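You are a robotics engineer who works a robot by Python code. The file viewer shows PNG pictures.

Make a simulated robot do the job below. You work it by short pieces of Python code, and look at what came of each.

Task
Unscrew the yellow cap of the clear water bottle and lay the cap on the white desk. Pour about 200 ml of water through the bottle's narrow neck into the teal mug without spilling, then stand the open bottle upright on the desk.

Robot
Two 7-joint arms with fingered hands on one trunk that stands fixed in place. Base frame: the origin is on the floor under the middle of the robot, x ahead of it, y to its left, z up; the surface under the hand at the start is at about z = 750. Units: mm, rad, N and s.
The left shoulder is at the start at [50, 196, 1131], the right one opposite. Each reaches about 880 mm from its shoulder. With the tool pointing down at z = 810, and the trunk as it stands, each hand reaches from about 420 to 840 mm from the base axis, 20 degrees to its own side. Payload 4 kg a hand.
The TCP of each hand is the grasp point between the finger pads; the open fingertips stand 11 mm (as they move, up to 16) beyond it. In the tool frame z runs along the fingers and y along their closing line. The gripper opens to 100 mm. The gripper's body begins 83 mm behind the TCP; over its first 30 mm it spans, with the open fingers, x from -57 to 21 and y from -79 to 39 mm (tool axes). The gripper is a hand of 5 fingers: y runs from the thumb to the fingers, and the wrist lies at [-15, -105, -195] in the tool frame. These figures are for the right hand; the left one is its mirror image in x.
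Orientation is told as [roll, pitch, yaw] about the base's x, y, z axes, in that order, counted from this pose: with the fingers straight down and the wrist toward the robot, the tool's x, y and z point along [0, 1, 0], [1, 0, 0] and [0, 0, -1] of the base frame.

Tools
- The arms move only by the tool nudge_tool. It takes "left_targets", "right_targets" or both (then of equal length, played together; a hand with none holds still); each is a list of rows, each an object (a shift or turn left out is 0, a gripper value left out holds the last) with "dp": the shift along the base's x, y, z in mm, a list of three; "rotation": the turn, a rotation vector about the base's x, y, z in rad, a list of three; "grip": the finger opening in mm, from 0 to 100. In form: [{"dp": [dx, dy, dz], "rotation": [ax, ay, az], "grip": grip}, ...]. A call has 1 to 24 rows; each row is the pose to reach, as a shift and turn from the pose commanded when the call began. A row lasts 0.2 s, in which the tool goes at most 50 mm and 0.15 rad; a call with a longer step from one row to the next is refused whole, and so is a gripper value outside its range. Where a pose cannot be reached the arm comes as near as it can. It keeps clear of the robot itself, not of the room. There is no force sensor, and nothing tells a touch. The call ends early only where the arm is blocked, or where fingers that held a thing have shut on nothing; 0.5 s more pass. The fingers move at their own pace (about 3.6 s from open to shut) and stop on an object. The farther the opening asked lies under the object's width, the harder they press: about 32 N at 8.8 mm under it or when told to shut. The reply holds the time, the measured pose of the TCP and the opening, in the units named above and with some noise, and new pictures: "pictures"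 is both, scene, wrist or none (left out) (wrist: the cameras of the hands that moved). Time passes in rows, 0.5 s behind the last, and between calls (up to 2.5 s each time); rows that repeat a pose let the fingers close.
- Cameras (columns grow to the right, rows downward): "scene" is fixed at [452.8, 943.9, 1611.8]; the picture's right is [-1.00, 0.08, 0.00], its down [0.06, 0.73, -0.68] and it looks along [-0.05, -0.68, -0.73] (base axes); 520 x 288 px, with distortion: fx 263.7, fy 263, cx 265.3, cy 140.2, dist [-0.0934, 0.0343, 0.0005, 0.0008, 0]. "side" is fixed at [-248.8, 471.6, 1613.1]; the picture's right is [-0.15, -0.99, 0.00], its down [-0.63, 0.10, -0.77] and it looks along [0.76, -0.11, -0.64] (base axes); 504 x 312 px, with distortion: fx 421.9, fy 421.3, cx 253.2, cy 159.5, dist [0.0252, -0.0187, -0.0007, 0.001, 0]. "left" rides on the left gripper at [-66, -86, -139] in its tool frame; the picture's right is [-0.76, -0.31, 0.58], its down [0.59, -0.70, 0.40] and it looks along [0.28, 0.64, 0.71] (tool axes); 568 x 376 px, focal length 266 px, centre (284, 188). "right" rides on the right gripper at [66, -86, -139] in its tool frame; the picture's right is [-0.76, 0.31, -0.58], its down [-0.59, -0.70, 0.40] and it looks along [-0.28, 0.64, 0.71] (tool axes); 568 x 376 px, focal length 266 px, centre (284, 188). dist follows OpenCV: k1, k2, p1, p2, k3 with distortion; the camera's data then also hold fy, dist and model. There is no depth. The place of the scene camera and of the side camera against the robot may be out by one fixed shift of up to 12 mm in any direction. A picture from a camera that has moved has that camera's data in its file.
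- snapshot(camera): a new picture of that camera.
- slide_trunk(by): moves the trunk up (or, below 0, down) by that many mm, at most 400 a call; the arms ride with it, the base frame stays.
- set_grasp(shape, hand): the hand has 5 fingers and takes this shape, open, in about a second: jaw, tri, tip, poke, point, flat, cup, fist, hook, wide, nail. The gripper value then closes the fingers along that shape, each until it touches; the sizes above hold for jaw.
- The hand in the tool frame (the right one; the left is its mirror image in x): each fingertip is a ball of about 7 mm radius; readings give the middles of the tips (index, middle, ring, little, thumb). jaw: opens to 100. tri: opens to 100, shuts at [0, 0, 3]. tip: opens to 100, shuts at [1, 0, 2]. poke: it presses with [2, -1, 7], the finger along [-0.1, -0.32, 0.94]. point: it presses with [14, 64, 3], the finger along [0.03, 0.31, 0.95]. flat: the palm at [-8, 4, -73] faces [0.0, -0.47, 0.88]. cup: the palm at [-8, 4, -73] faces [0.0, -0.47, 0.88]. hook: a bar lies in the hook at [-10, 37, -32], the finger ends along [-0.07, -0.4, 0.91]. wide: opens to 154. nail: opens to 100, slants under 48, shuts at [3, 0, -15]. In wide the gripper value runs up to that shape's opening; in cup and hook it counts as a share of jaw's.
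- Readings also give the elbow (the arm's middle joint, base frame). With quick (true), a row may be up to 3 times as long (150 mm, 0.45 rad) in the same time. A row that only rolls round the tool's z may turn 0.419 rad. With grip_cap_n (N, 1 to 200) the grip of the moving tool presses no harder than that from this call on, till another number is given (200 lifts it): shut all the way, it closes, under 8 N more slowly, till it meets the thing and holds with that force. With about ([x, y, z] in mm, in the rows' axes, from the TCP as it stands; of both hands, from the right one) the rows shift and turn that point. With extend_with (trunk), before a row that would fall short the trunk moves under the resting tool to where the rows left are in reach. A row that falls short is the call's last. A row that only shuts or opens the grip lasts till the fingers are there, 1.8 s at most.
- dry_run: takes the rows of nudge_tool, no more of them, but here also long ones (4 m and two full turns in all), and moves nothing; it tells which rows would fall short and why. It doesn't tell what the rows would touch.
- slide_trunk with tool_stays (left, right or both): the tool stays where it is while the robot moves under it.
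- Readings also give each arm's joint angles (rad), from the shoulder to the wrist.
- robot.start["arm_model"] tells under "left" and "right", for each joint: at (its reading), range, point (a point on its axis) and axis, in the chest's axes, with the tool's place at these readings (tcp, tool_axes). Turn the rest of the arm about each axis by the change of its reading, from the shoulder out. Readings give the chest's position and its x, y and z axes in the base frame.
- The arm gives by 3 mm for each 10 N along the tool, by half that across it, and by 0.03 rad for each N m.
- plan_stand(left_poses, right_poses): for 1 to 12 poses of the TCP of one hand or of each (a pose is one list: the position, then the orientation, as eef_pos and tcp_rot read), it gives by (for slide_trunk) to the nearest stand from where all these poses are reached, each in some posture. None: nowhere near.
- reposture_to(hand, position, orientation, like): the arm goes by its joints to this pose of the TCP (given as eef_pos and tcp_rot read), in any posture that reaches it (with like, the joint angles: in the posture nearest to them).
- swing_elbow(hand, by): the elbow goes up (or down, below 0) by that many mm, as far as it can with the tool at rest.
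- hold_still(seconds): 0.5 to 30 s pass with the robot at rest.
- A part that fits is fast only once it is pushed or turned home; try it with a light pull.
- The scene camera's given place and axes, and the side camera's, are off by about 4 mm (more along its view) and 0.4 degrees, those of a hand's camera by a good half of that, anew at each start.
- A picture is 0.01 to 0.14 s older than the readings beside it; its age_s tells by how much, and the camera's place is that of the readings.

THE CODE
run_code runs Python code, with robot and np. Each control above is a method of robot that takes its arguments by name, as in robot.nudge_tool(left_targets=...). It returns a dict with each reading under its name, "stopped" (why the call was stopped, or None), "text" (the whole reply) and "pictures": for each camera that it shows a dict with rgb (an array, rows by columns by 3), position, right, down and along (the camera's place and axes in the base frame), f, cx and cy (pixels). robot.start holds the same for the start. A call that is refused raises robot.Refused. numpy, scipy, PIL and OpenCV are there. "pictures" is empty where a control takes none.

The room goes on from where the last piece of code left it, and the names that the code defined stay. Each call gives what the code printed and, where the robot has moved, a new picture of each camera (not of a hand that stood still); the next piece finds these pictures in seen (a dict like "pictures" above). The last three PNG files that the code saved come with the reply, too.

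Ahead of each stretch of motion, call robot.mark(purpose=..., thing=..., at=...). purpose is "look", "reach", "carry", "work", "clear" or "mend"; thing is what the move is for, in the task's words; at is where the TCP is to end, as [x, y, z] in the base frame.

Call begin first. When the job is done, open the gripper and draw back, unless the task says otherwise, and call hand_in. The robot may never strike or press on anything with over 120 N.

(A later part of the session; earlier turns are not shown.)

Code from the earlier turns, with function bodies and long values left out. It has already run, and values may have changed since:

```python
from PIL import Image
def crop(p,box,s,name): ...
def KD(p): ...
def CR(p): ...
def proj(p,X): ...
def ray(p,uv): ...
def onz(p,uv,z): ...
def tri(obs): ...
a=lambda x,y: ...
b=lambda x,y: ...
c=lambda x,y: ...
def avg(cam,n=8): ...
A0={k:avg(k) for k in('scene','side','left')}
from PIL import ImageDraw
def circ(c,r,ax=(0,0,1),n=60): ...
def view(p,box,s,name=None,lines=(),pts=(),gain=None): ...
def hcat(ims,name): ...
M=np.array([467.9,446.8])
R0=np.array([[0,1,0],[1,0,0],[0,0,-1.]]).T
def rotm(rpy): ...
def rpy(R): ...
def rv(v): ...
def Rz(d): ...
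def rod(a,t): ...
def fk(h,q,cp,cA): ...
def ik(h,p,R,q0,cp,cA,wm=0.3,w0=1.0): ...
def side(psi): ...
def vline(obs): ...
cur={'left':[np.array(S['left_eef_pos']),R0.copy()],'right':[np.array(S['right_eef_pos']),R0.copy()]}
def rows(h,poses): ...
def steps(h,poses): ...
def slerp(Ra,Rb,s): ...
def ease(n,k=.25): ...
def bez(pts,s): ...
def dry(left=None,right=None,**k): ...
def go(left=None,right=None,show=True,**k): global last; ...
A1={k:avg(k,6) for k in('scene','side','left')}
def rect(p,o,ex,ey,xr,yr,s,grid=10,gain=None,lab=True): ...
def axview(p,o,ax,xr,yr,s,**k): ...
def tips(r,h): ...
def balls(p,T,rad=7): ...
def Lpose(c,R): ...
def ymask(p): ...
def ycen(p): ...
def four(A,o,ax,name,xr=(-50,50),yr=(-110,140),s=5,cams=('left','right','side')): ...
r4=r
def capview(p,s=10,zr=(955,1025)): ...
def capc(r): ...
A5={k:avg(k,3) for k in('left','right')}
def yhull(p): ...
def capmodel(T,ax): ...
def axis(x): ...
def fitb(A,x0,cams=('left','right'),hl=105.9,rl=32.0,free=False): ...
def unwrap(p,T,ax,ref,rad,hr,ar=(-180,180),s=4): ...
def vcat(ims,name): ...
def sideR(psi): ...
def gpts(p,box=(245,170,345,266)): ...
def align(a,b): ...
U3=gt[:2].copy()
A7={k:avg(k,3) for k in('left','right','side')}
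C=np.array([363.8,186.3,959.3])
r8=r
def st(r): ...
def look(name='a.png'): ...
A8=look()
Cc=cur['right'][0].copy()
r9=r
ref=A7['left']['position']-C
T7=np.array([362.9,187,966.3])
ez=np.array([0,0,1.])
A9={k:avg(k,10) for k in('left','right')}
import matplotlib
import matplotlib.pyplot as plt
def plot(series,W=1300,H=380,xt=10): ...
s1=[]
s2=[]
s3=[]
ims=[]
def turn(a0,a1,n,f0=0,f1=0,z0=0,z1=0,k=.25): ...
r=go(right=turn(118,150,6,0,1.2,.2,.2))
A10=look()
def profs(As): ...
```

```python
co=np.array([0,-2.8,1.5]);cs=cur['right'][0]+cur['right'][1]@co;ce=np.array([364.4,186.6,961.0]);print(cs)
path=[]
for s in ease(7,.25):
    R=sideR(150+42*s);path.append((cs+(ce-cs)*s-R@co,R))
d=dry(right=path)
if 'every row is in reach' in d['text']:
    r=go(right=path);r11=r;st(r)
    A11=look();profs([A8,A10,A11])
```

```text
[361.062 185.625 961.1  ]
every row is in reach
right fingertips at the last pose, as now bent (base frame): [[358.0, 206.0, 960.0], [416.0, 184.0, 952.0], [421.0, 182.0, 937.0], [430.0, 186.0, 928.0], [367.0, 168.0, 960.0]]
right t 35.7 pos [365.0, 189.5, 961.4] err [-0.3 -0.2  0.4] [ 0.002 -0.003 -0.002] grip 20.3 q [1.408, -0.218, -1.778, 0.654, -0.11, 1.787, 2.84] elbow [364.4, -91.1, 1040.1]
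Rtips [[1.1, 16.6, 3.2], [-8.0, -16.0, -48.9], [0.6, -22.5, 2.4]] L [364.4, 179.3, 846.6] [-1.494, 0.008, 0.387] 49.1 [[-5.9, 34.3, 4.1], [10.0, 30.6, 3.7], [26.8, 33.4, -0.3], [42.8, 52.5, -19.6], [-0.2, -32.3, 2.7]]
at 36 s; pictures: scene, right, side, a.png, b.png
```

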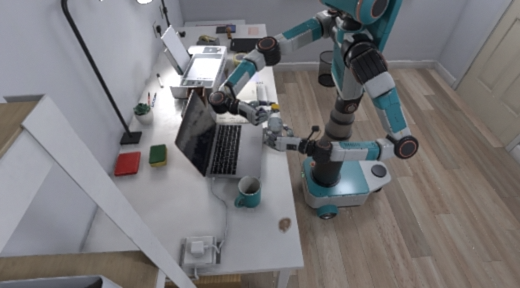

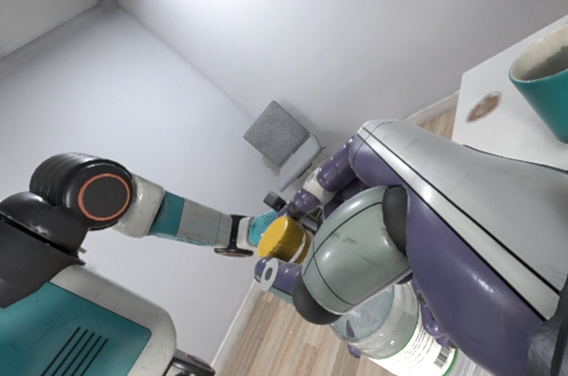

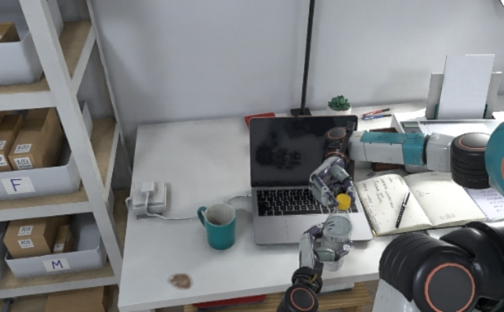

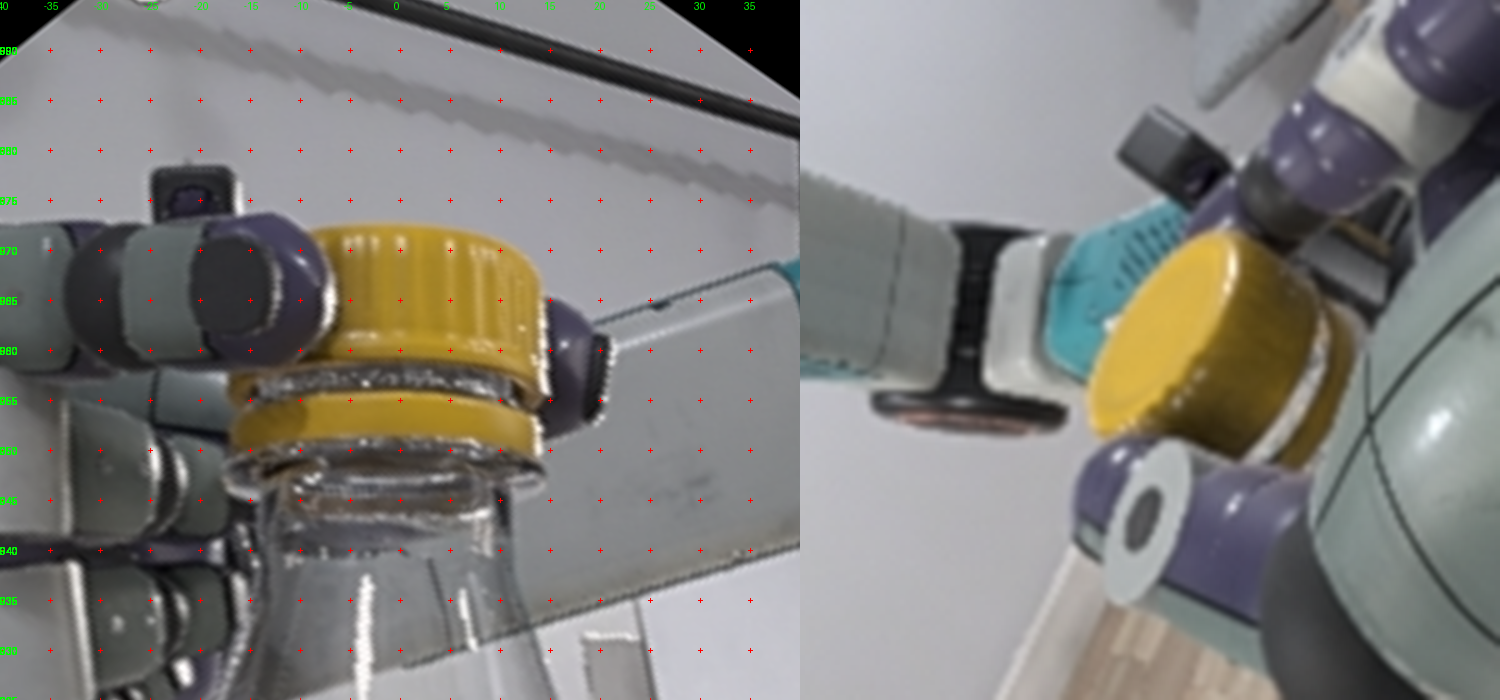

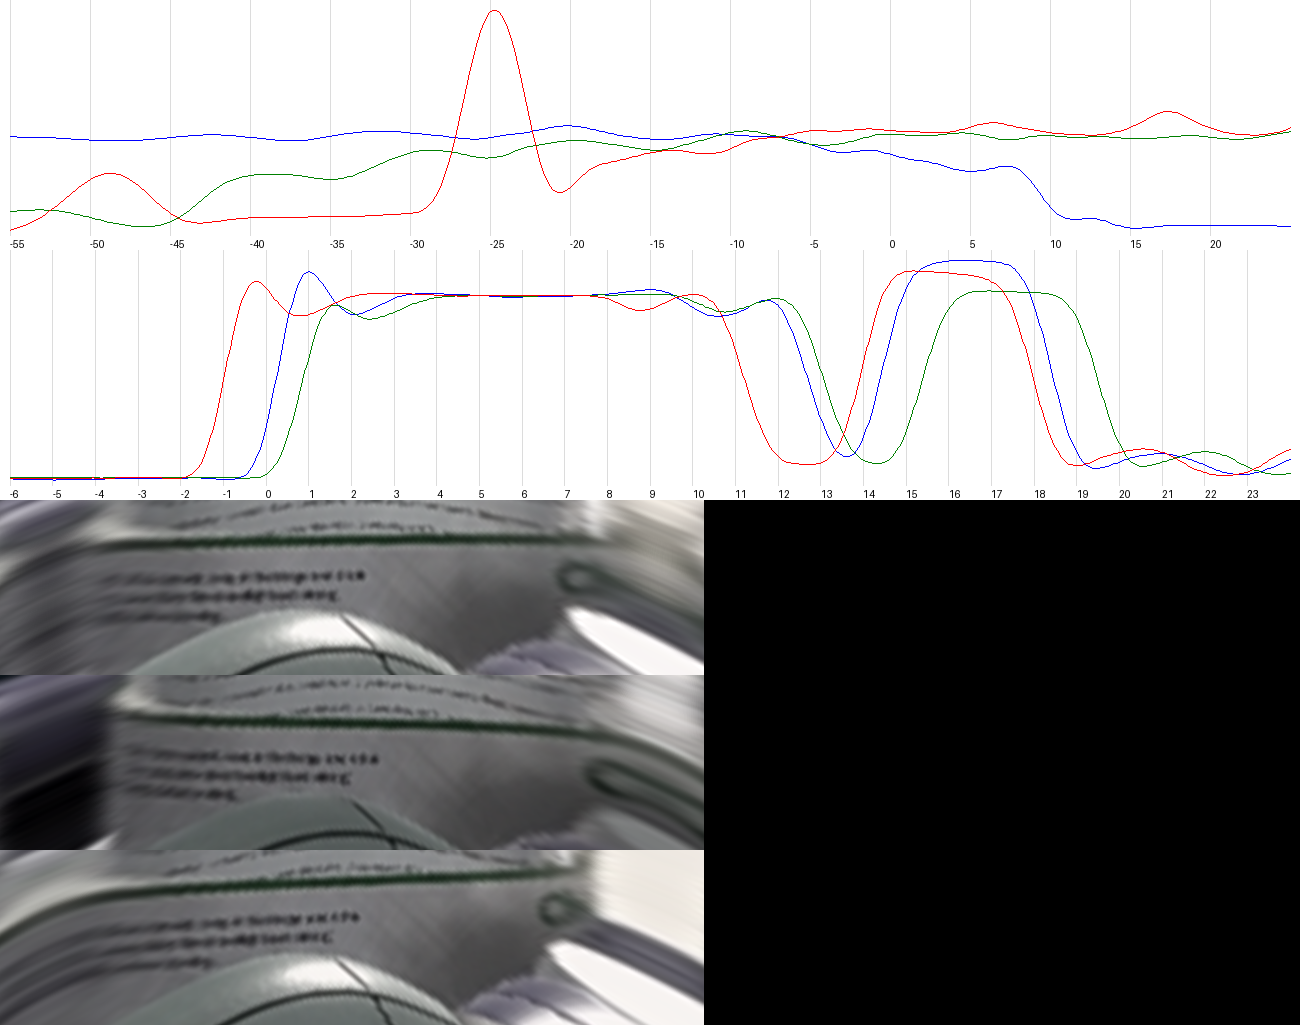

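```python
def yp(yaw,pitch): return Rz(yaw)@rv([np.radians(pitch),0,0])@R0
print(np.abs(yp(102,90)-sideR(192)).max())
p0=cur['right'][0];Ct=np.array([363.8,186.5,965.])
path=[(p0,cur['right'][1],56)]
n=23;ss=ease(n,.12)
for i,s in enumerate(ss):
    R=slerp(sideR(192),yp(-50,0),s) if False else yp(102-148*s,90*(1-s));d=42*(1-(1-min(1,(i+1)/12))**2)
    path.append((p0+(Ct-p0)*s-d*R[:,2],R,56+44*s))
print(steps('right',path))
d=dry(right=path)
d2=dry(right=path[2::4]+[path[-1],(Ct,yp(-46,0))]+[(Ct,yp(y,0)) for y in(-20,10,40,70,100,130,160,180,190,200,210,220,230)])
```

```text
3.3306690738754696e-16
(np.float64(6.69069720525082), 0.14934023351286801)
every row is in reach
right fingertips at the last pose, as now bent (base frame): [[376.0, 175.0, 1003.0], [346.0, 193.0, 1055.0], [333.0, 184.0, 1060.0], [328.0, 177.0, 1069.0], [348.0, 202.0, 1004.0]]
every row is in reach
right fingertips at the last pose, as now bent (base frame): [[353.0, 173.0, 961.0], [367.0, 204.0, 1013.0], [358.0, 216.0, 1018.0], [350.0, 220.0, 1027.0], [377.0, 203.0, 962.0]]
at 36 s; pictures: scene, side
```

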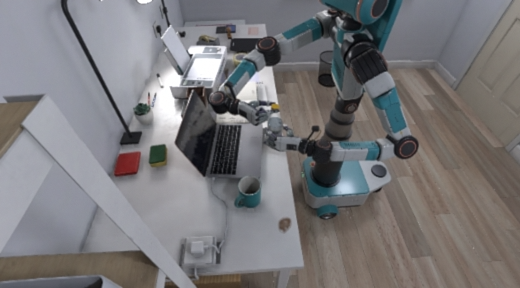

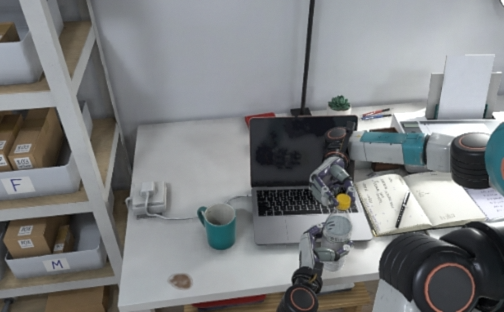

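```python
robot.mark(purpose='reach',thing='yellow cap',at=Ct.round().tolist())
r=go(right=path)
if not r['stopped']:
    r=robot.set_grasp(shape='tri',hand='right');st(r)
    A12={k:avg(k,3) for k in('left','right')}
    hcat([capview(A12['left'],10,(925,995)),rect(A12['right'],[*C[:2],967],[0,-1,0],[1,0,0],(-35,35),(-35,35),10,grid=5)],'a.png')
    print(fitb(A12,[*U3,966,0,0],('left',),106.5,31.3),fitb(A12,[*U3,966,0,0],('left','right'),106.5,31.3))
```

```text
right t 41.9 pos [363.2, 185.7, 1006.2] err [-0.6 -0.8 -0.8] [-0.002  0.002  0.003] grip 99.8 q [2.131, -0.333, -1.682, 1.58, 1.705, -1.888, 2.62] elbow [336.6, -54.8, 1269.3]
Rtips [[7.1, 55.2, -0.4], [-8.9, 53.6, 4.0], [0.0, -58.1, 3.3]] L [364.1, 179.5, 846.6] [-1.494, 0.007, 0.386] 49.1 [[-5.9, 34.3, 4.1], [12.2, 31.1, 3.2], [27.2, 33.0, 1.4], [42.8, 52.5, -19.6], [-0.2, -32.3, 2.7]]
(array([362.974, 188.068, 967.842,  -0.005,  -0.014]), np.float64(0.24319170871281684)) (array([362.934, 187.356, 967.935,  -0.002,  -0.029]), np.float64(0.2531573459854544))
at 43 s; pictures: scene, right, side, a.png
```

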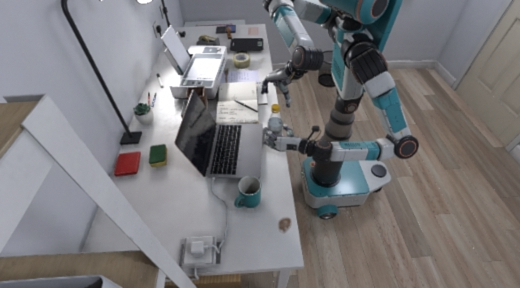

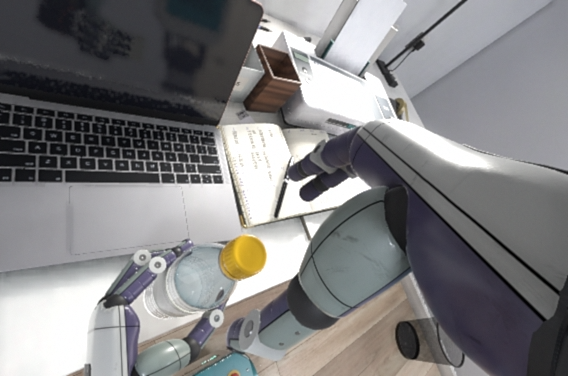

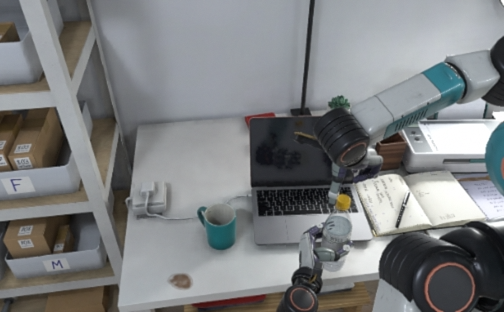

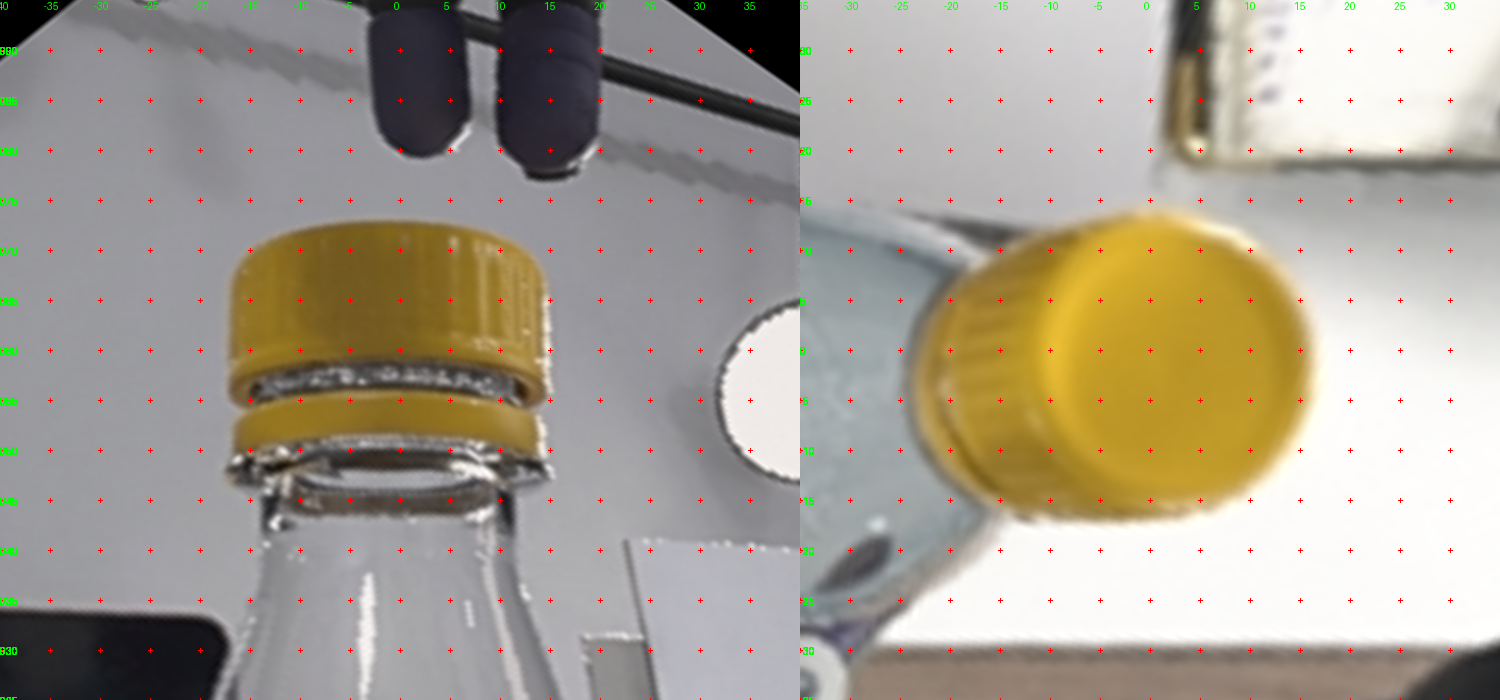

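```python
Ct=np.array([363.6,188.2,965.4]);p0=cur['right'][0];Rc=yp(-46,0)
path=[(p0+(Ct-p0)*s,Rc,max(44,100-6*(i+1))) for i,s in enumerate(ease(9,.3))]+[(Ct,Rc,0)]
r=go(right=path,grip_cap_n=10);r13=r;st(r);print(capc(r),r['right_fingertips'])
A13=look()
```

```text
right t 46.8 pos [362.3, 187.4, 965.0] err [-1.3 -0.8 -0.4] [-0.002  0.001 -0.005] grip 22.6 q [2.018, -0.353, -1.719, 1.593, 1.618, -1.89, 2.674] elbow [344.8, -50.9, 1231.5]
Rtips [[9.2, 17.6, 4.1], [-8.4, 17.1, 4.0], [-0.1, -22.5, 3.5]] L [363.1, 180.3, 845.3] [-1.497, 0.008, 0.388] 49.2 [[-5.9, 34.3, 4.1], [12.2, 31.1, 3.2], [27.2, 33.0, 1.4], [42.8, 52.5, -19.6], [-0.2, -32.3, 2.7]]
(array([ 0.939, -1.612]), np.float64(20.913342645211266)) [[9.2, 17.6, 4.1], [-8.4, 17.1, 4.0], [-22.7, -18.1, -46.7], [-32.1, -17.4, -55.4], [-0.1, -22.5, 3.5]]
at 47 s; pictures: scene, right, side, a.png
```

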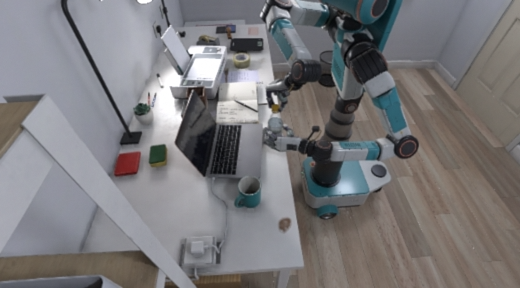

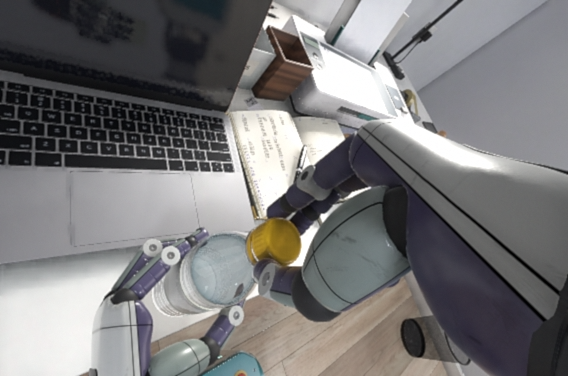

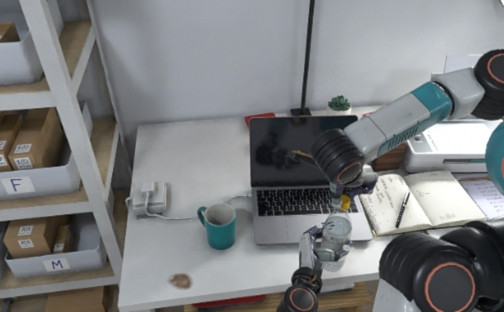

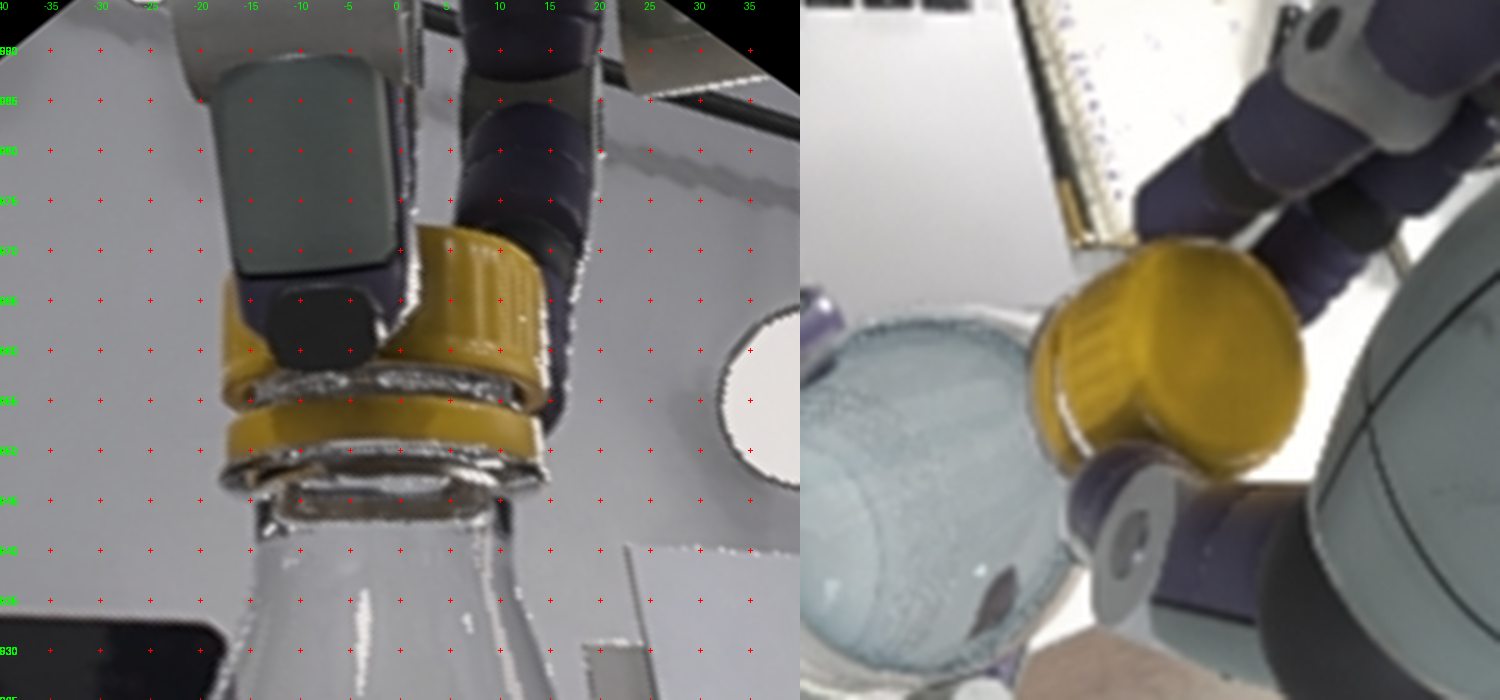

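```python
co=np.array([.8,-1.6,0]);cs=cur['right'][0]+cur['right'][1]@co;print(cs)
ce=np.array([363.2,188.6])
def spin(y0,y1,n,dz,k=.15):
    cs=cur['right'][0]+cur['right'][1]@co;e=np.array([*ce,cs[2]+dz]);out=[]
    for s in ease(n,k):
        R=yp(y0+(y1-y0)*s,0);out.append((cs+(e-cs)*s-R@co,R))
    return out
robot.mark(purpose='work',thing='yellow cap',at=[363,189,969])
path=spin(-46,54,14,1.1);print(steps('right',path))
r=go(right=path);r14=r;st(r);print(capc(r))
A14=look();profs([A8,A11,A14])
```

```text
[363.064 189.907 965.4  ]
(np.float64(0.25666484580428023), 0.14666632369700278)
right t 50.0 pos [364.4, 189.9, 965.5] err [-0.4  0.5 -1. ] [0.001 0.002 0.003] grip 21.7 q [1.829, 0.138, -1.604, 2.051, 1.133, -1.147, 1.11] elbow [390.7, -210.4, 1183.5]
Rtips [[8.6, 15.4, 4.5], [-8.5, 15.5, 3.7], [0.6, -23.3, 2.6]] L [363.5, 179.9, 845.2] [-1.497, 0.01, 0.388] 48.8 [[-5.9, 34.3, 4.1], [10.1, 30.5, 5.3], [27.2, 33.0, 1.4], [42.8, 52.5, -19.6], [-0.2, -32.3, 2.7]]
(array([-0.058, -2.987]), np.float64(20.323505507199823))
at 50 s; pictures: scene, right, side, a.png, b.png
```

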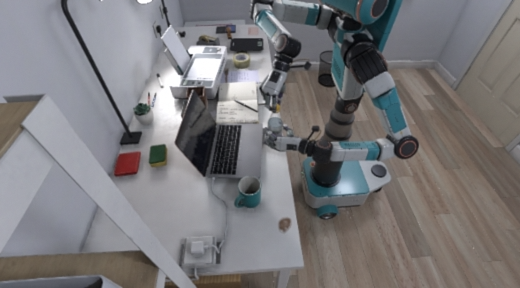

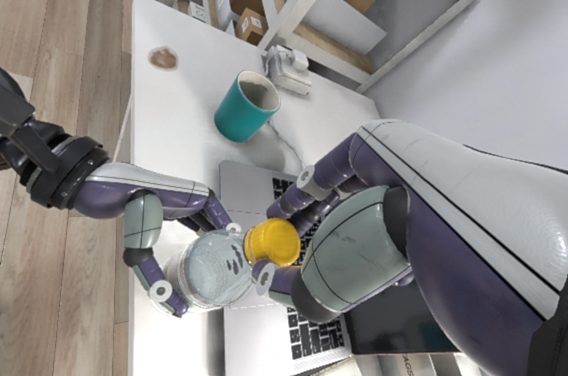

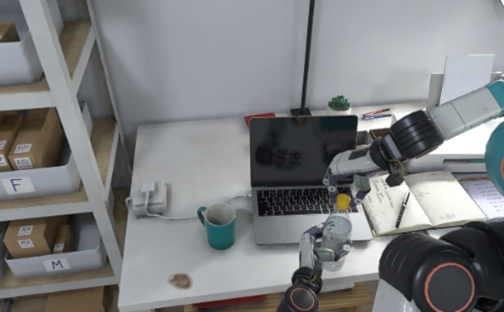

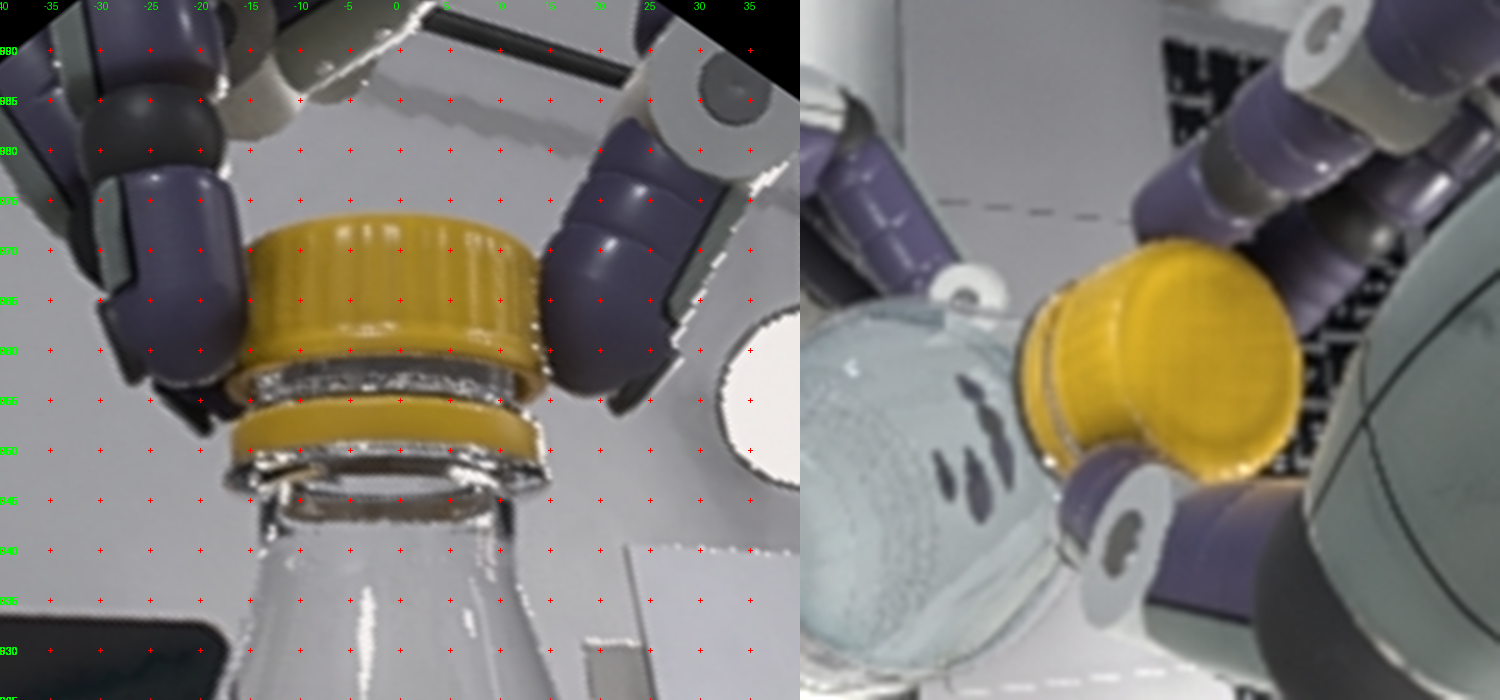

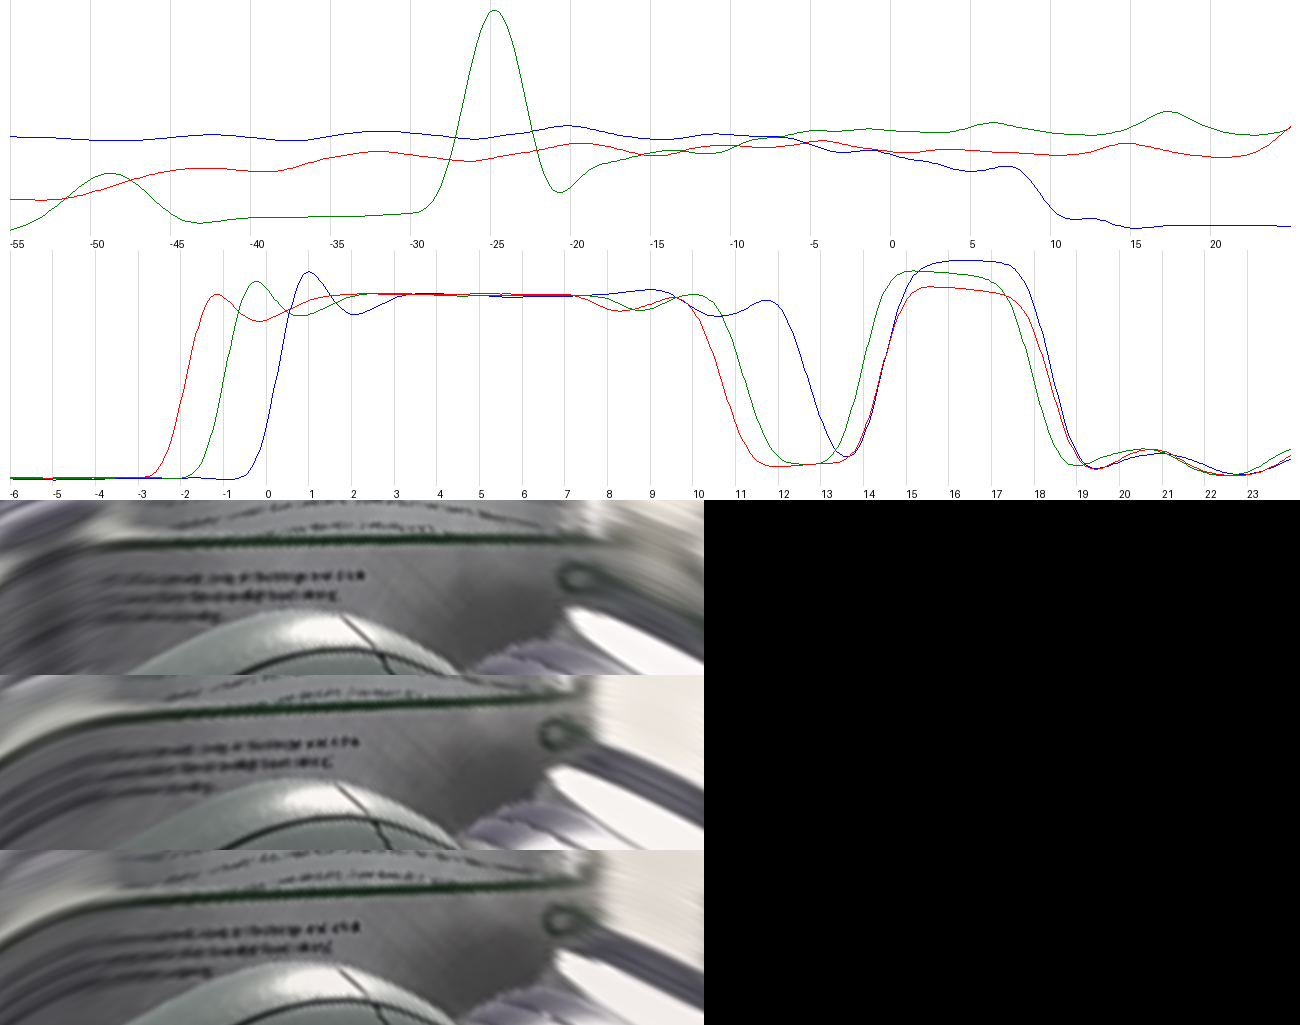

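```python
co=np.array([0.1,-2.8,0])
path=spin(54,226,24,3.0);print(steps('right',path))
d=dry(right=path)
if 'every row is in reach' in d['text']:
    r=go(right=path);r15=r;st(r);print(capc(r),[l for l in r['text'].split('\n') if 'allow' in l])
    A15=look();profs([A8,A14,A15])
```

```text
(np.float64(0.45303666674883897), 0.14715521144265947)
every row is in reach
right fingertips at the last pose, as now bent (base frame): [[356.0, 169.0, 965.0], [344.0, 182.0, 965.0], [358.0, 217.0, 1024.0], [349.0, 221.0, 1032.0], [378.0, 203.0, 966.0]]
right t 55.2 pos [360.7, 187.0, 969.4] err [-0.5  0.3 -0.1] [ 0.001 -0.001 -0.001] grip 22.3 q [1.819, -0.389, -1.656, 1.065, 2.171, -2.021, -2.419] elbow [353.4, -37.1, 1178.8]
Rtips [[8.2, 16.0, 4.7], [-8.5, 15.5, 3.7], [0.9, -23.8, 2.0]] L [364.1, 180.5, 845.7] [-1.497, 0.008, 0.386] 48.8 [[-5.9, 34.3, 4.1], [10.1, 30.5, 5.3], [27.2, 33.0, 1.4], [42.8, 52.5, -19.6], [-0.7, -32.8, 3.1]]
(array([ 0.416, -3.142]), np.float64(20.663993979646822)) ["right joints allow a turn about the tool's z of: [2.793, 0.0]"]
at 55 s; pictures: scene, right, side, a.png, b.png
```

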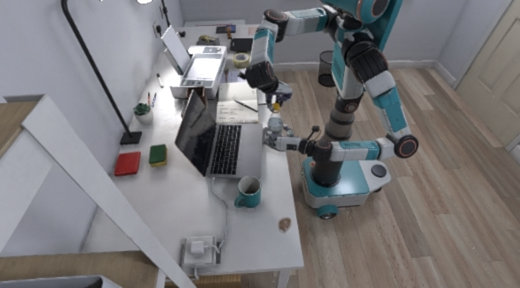

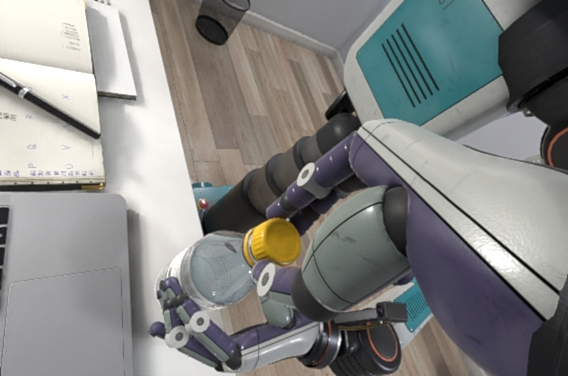

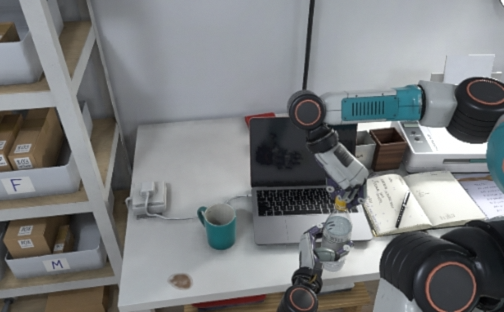

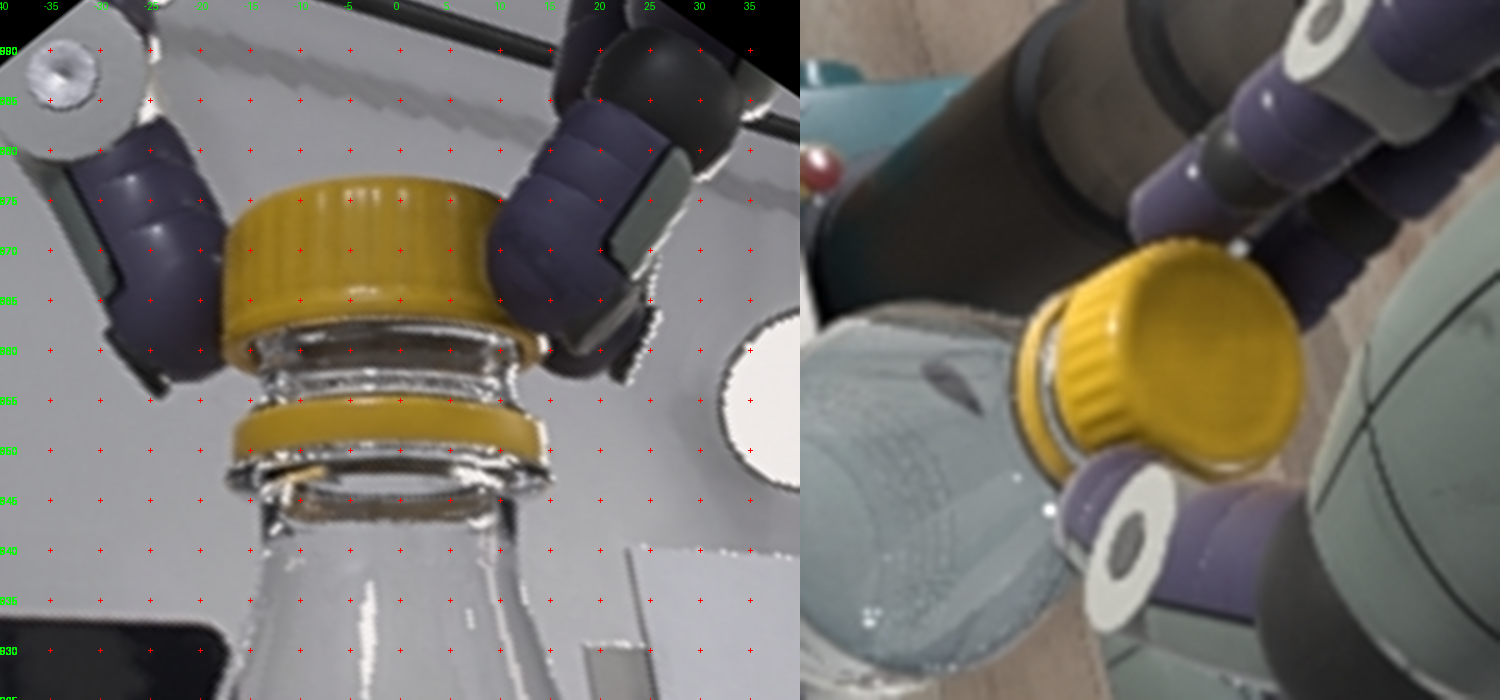

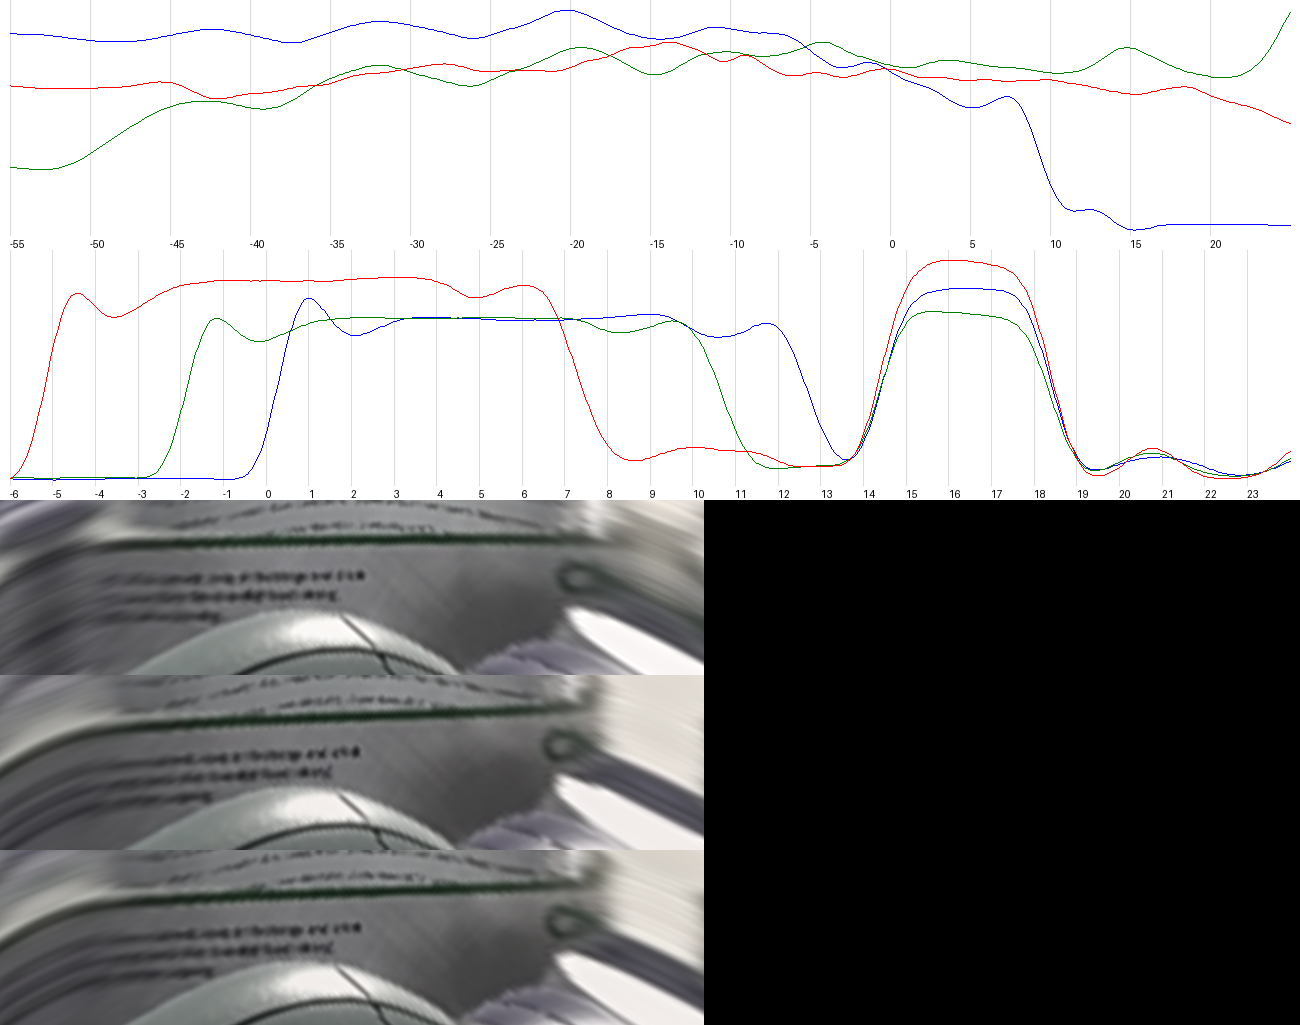

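```python
p0,Rc=cur['right']
d=dry(right=[(p0+[0,0,z],Rc) for z in(2,4,8,12,16,20,25)])
path=[(p0+[0,0,z],Rc) for z in(1.5,3,4)]
d=dry(right=path)
if 'every row is in reach' in d['text']:
    r=go(right=path);r16=r;st(r);print(capc(r))
    A16=look()
```

```text
every row is in reach
right fingertips at the last pose, as now bent (base frame): [[355.0, 170.0, 990.0], [344.0, 182.0, 990.0], [358.0, 217.0, 1049.0], [349.0, 221.0, 1057.0], [377.0, 204.0, 991.0]]
every row is in reach
right fingertips at the last pose, as now bent (base frame): [[355.0, 170.0, 969.0], [344.0, 182.0, 969.0], [358.0, 217.0, 1028.0], [349.0, 221.0, 1036.0], [377.0, 204.0, 970.0]]
right t 56.1 pos [359.9, 186.4, 973.4] err [-1.3 -0.3 -0.1] [ 0.001 -0.001  0.001] grip 22.3 q [1.847, -0.393, -1.674, 1.061, 2.203, -2.012, -2.429] elbow [349.0, -36.9, 1185.0]
Rtips [[8.2, 16.0, 4.7], [-8.5, 15.5, 3.7], [0.9, -23.8, 2.0]] L [364.1, 180.5, 845.6] [-1.497, 0.008, 0.386] 48.8 [[-5.9, 34.3, 4.1], [10.1, 30.5, 5.3], [27.2, 33.0, 1.4], [42.8, 52.5, -19.6], [-0.7, -32.8, 3.1]]
(array([ 0.416, -3.142]), np.float64(20.663993979646822))
at 56 s; pictures: scene, right, side, a.png
```

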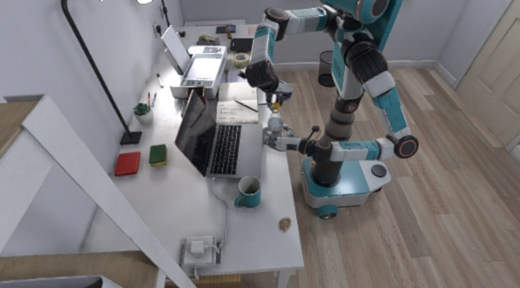

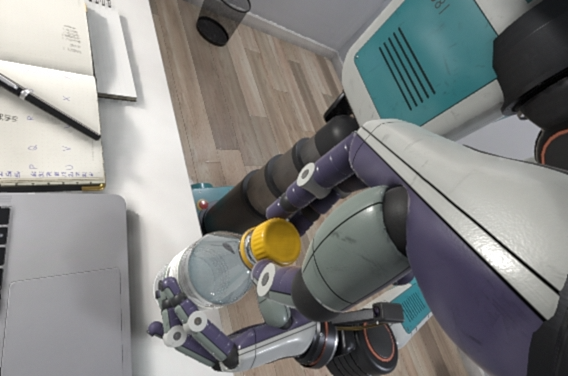

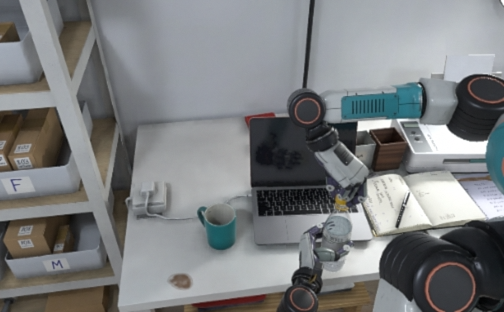

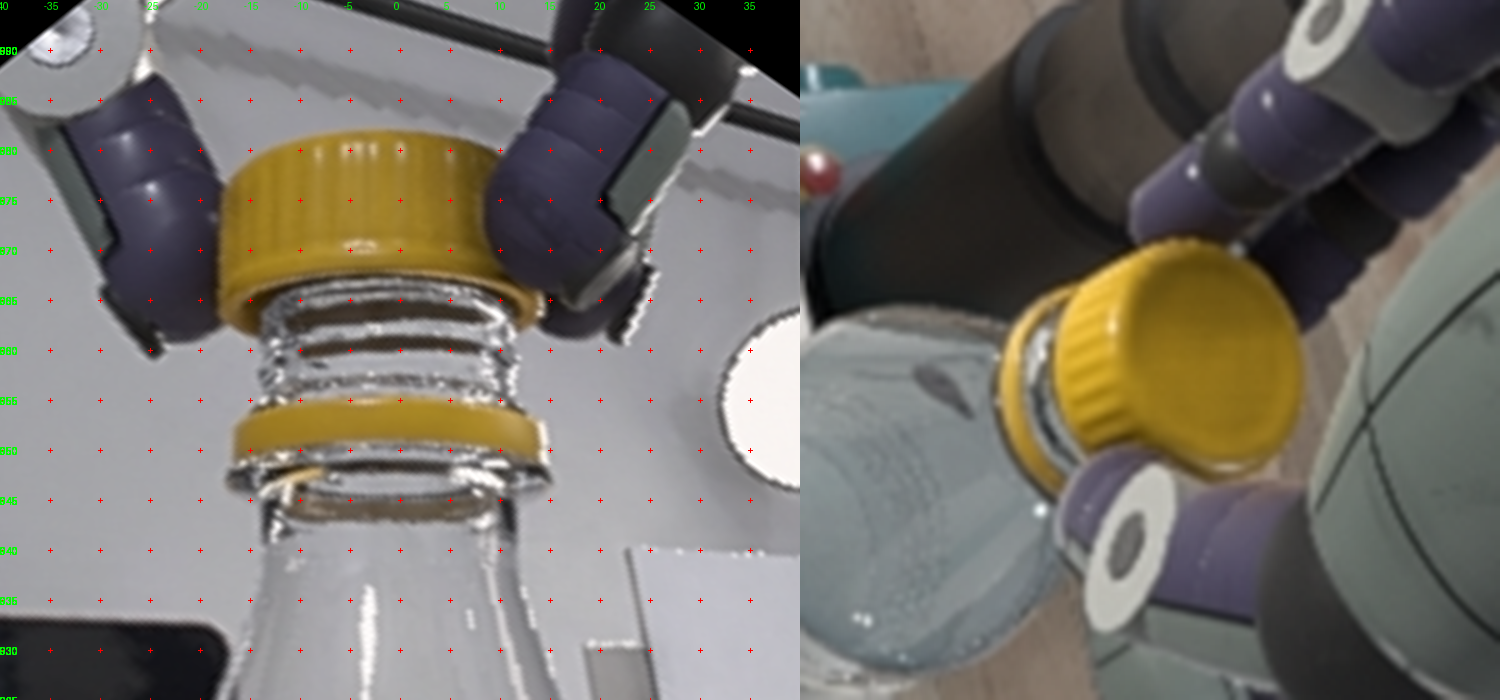

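```python
hcat([rect(A['right'],[0,0,750],[0,-1,0],[1,0,0],(-260,120),(270,480),2,grid=20) for A in(A16,A12)],'a.png')
ims=[]
for p in(A5['right'],A14['right'],A0['left'],A1['side'],A1['scene']):
    ims.append(rect(p,[*M,848],[0,-1,0],[1,0,0],(-55,55),(-55,55),5))
hcat(ims[:3],'t1.png');hcat(ims[3:],'t2.png');vcat([Image.open('t1.png'),Image.open('t2.png')],'b.png')
hcat([axview(p,[*M,0],ez,(-55,55),(690,910),4) for p in(A5['right'],A14['right'],A0['left'],A1['side'])],'c.png')
Image.open('a.png').save('a2.png')
for p in(A5['right'],A14['right'],A0['left']):print(p['position'])
```

```text
[ 262.1  204.2 1127.5]
[ 260.8  158.8 1105. ]
[ 240.3  414.9 1270.3]
at 56 s; pictures: b.png, c.png, a2.png
```

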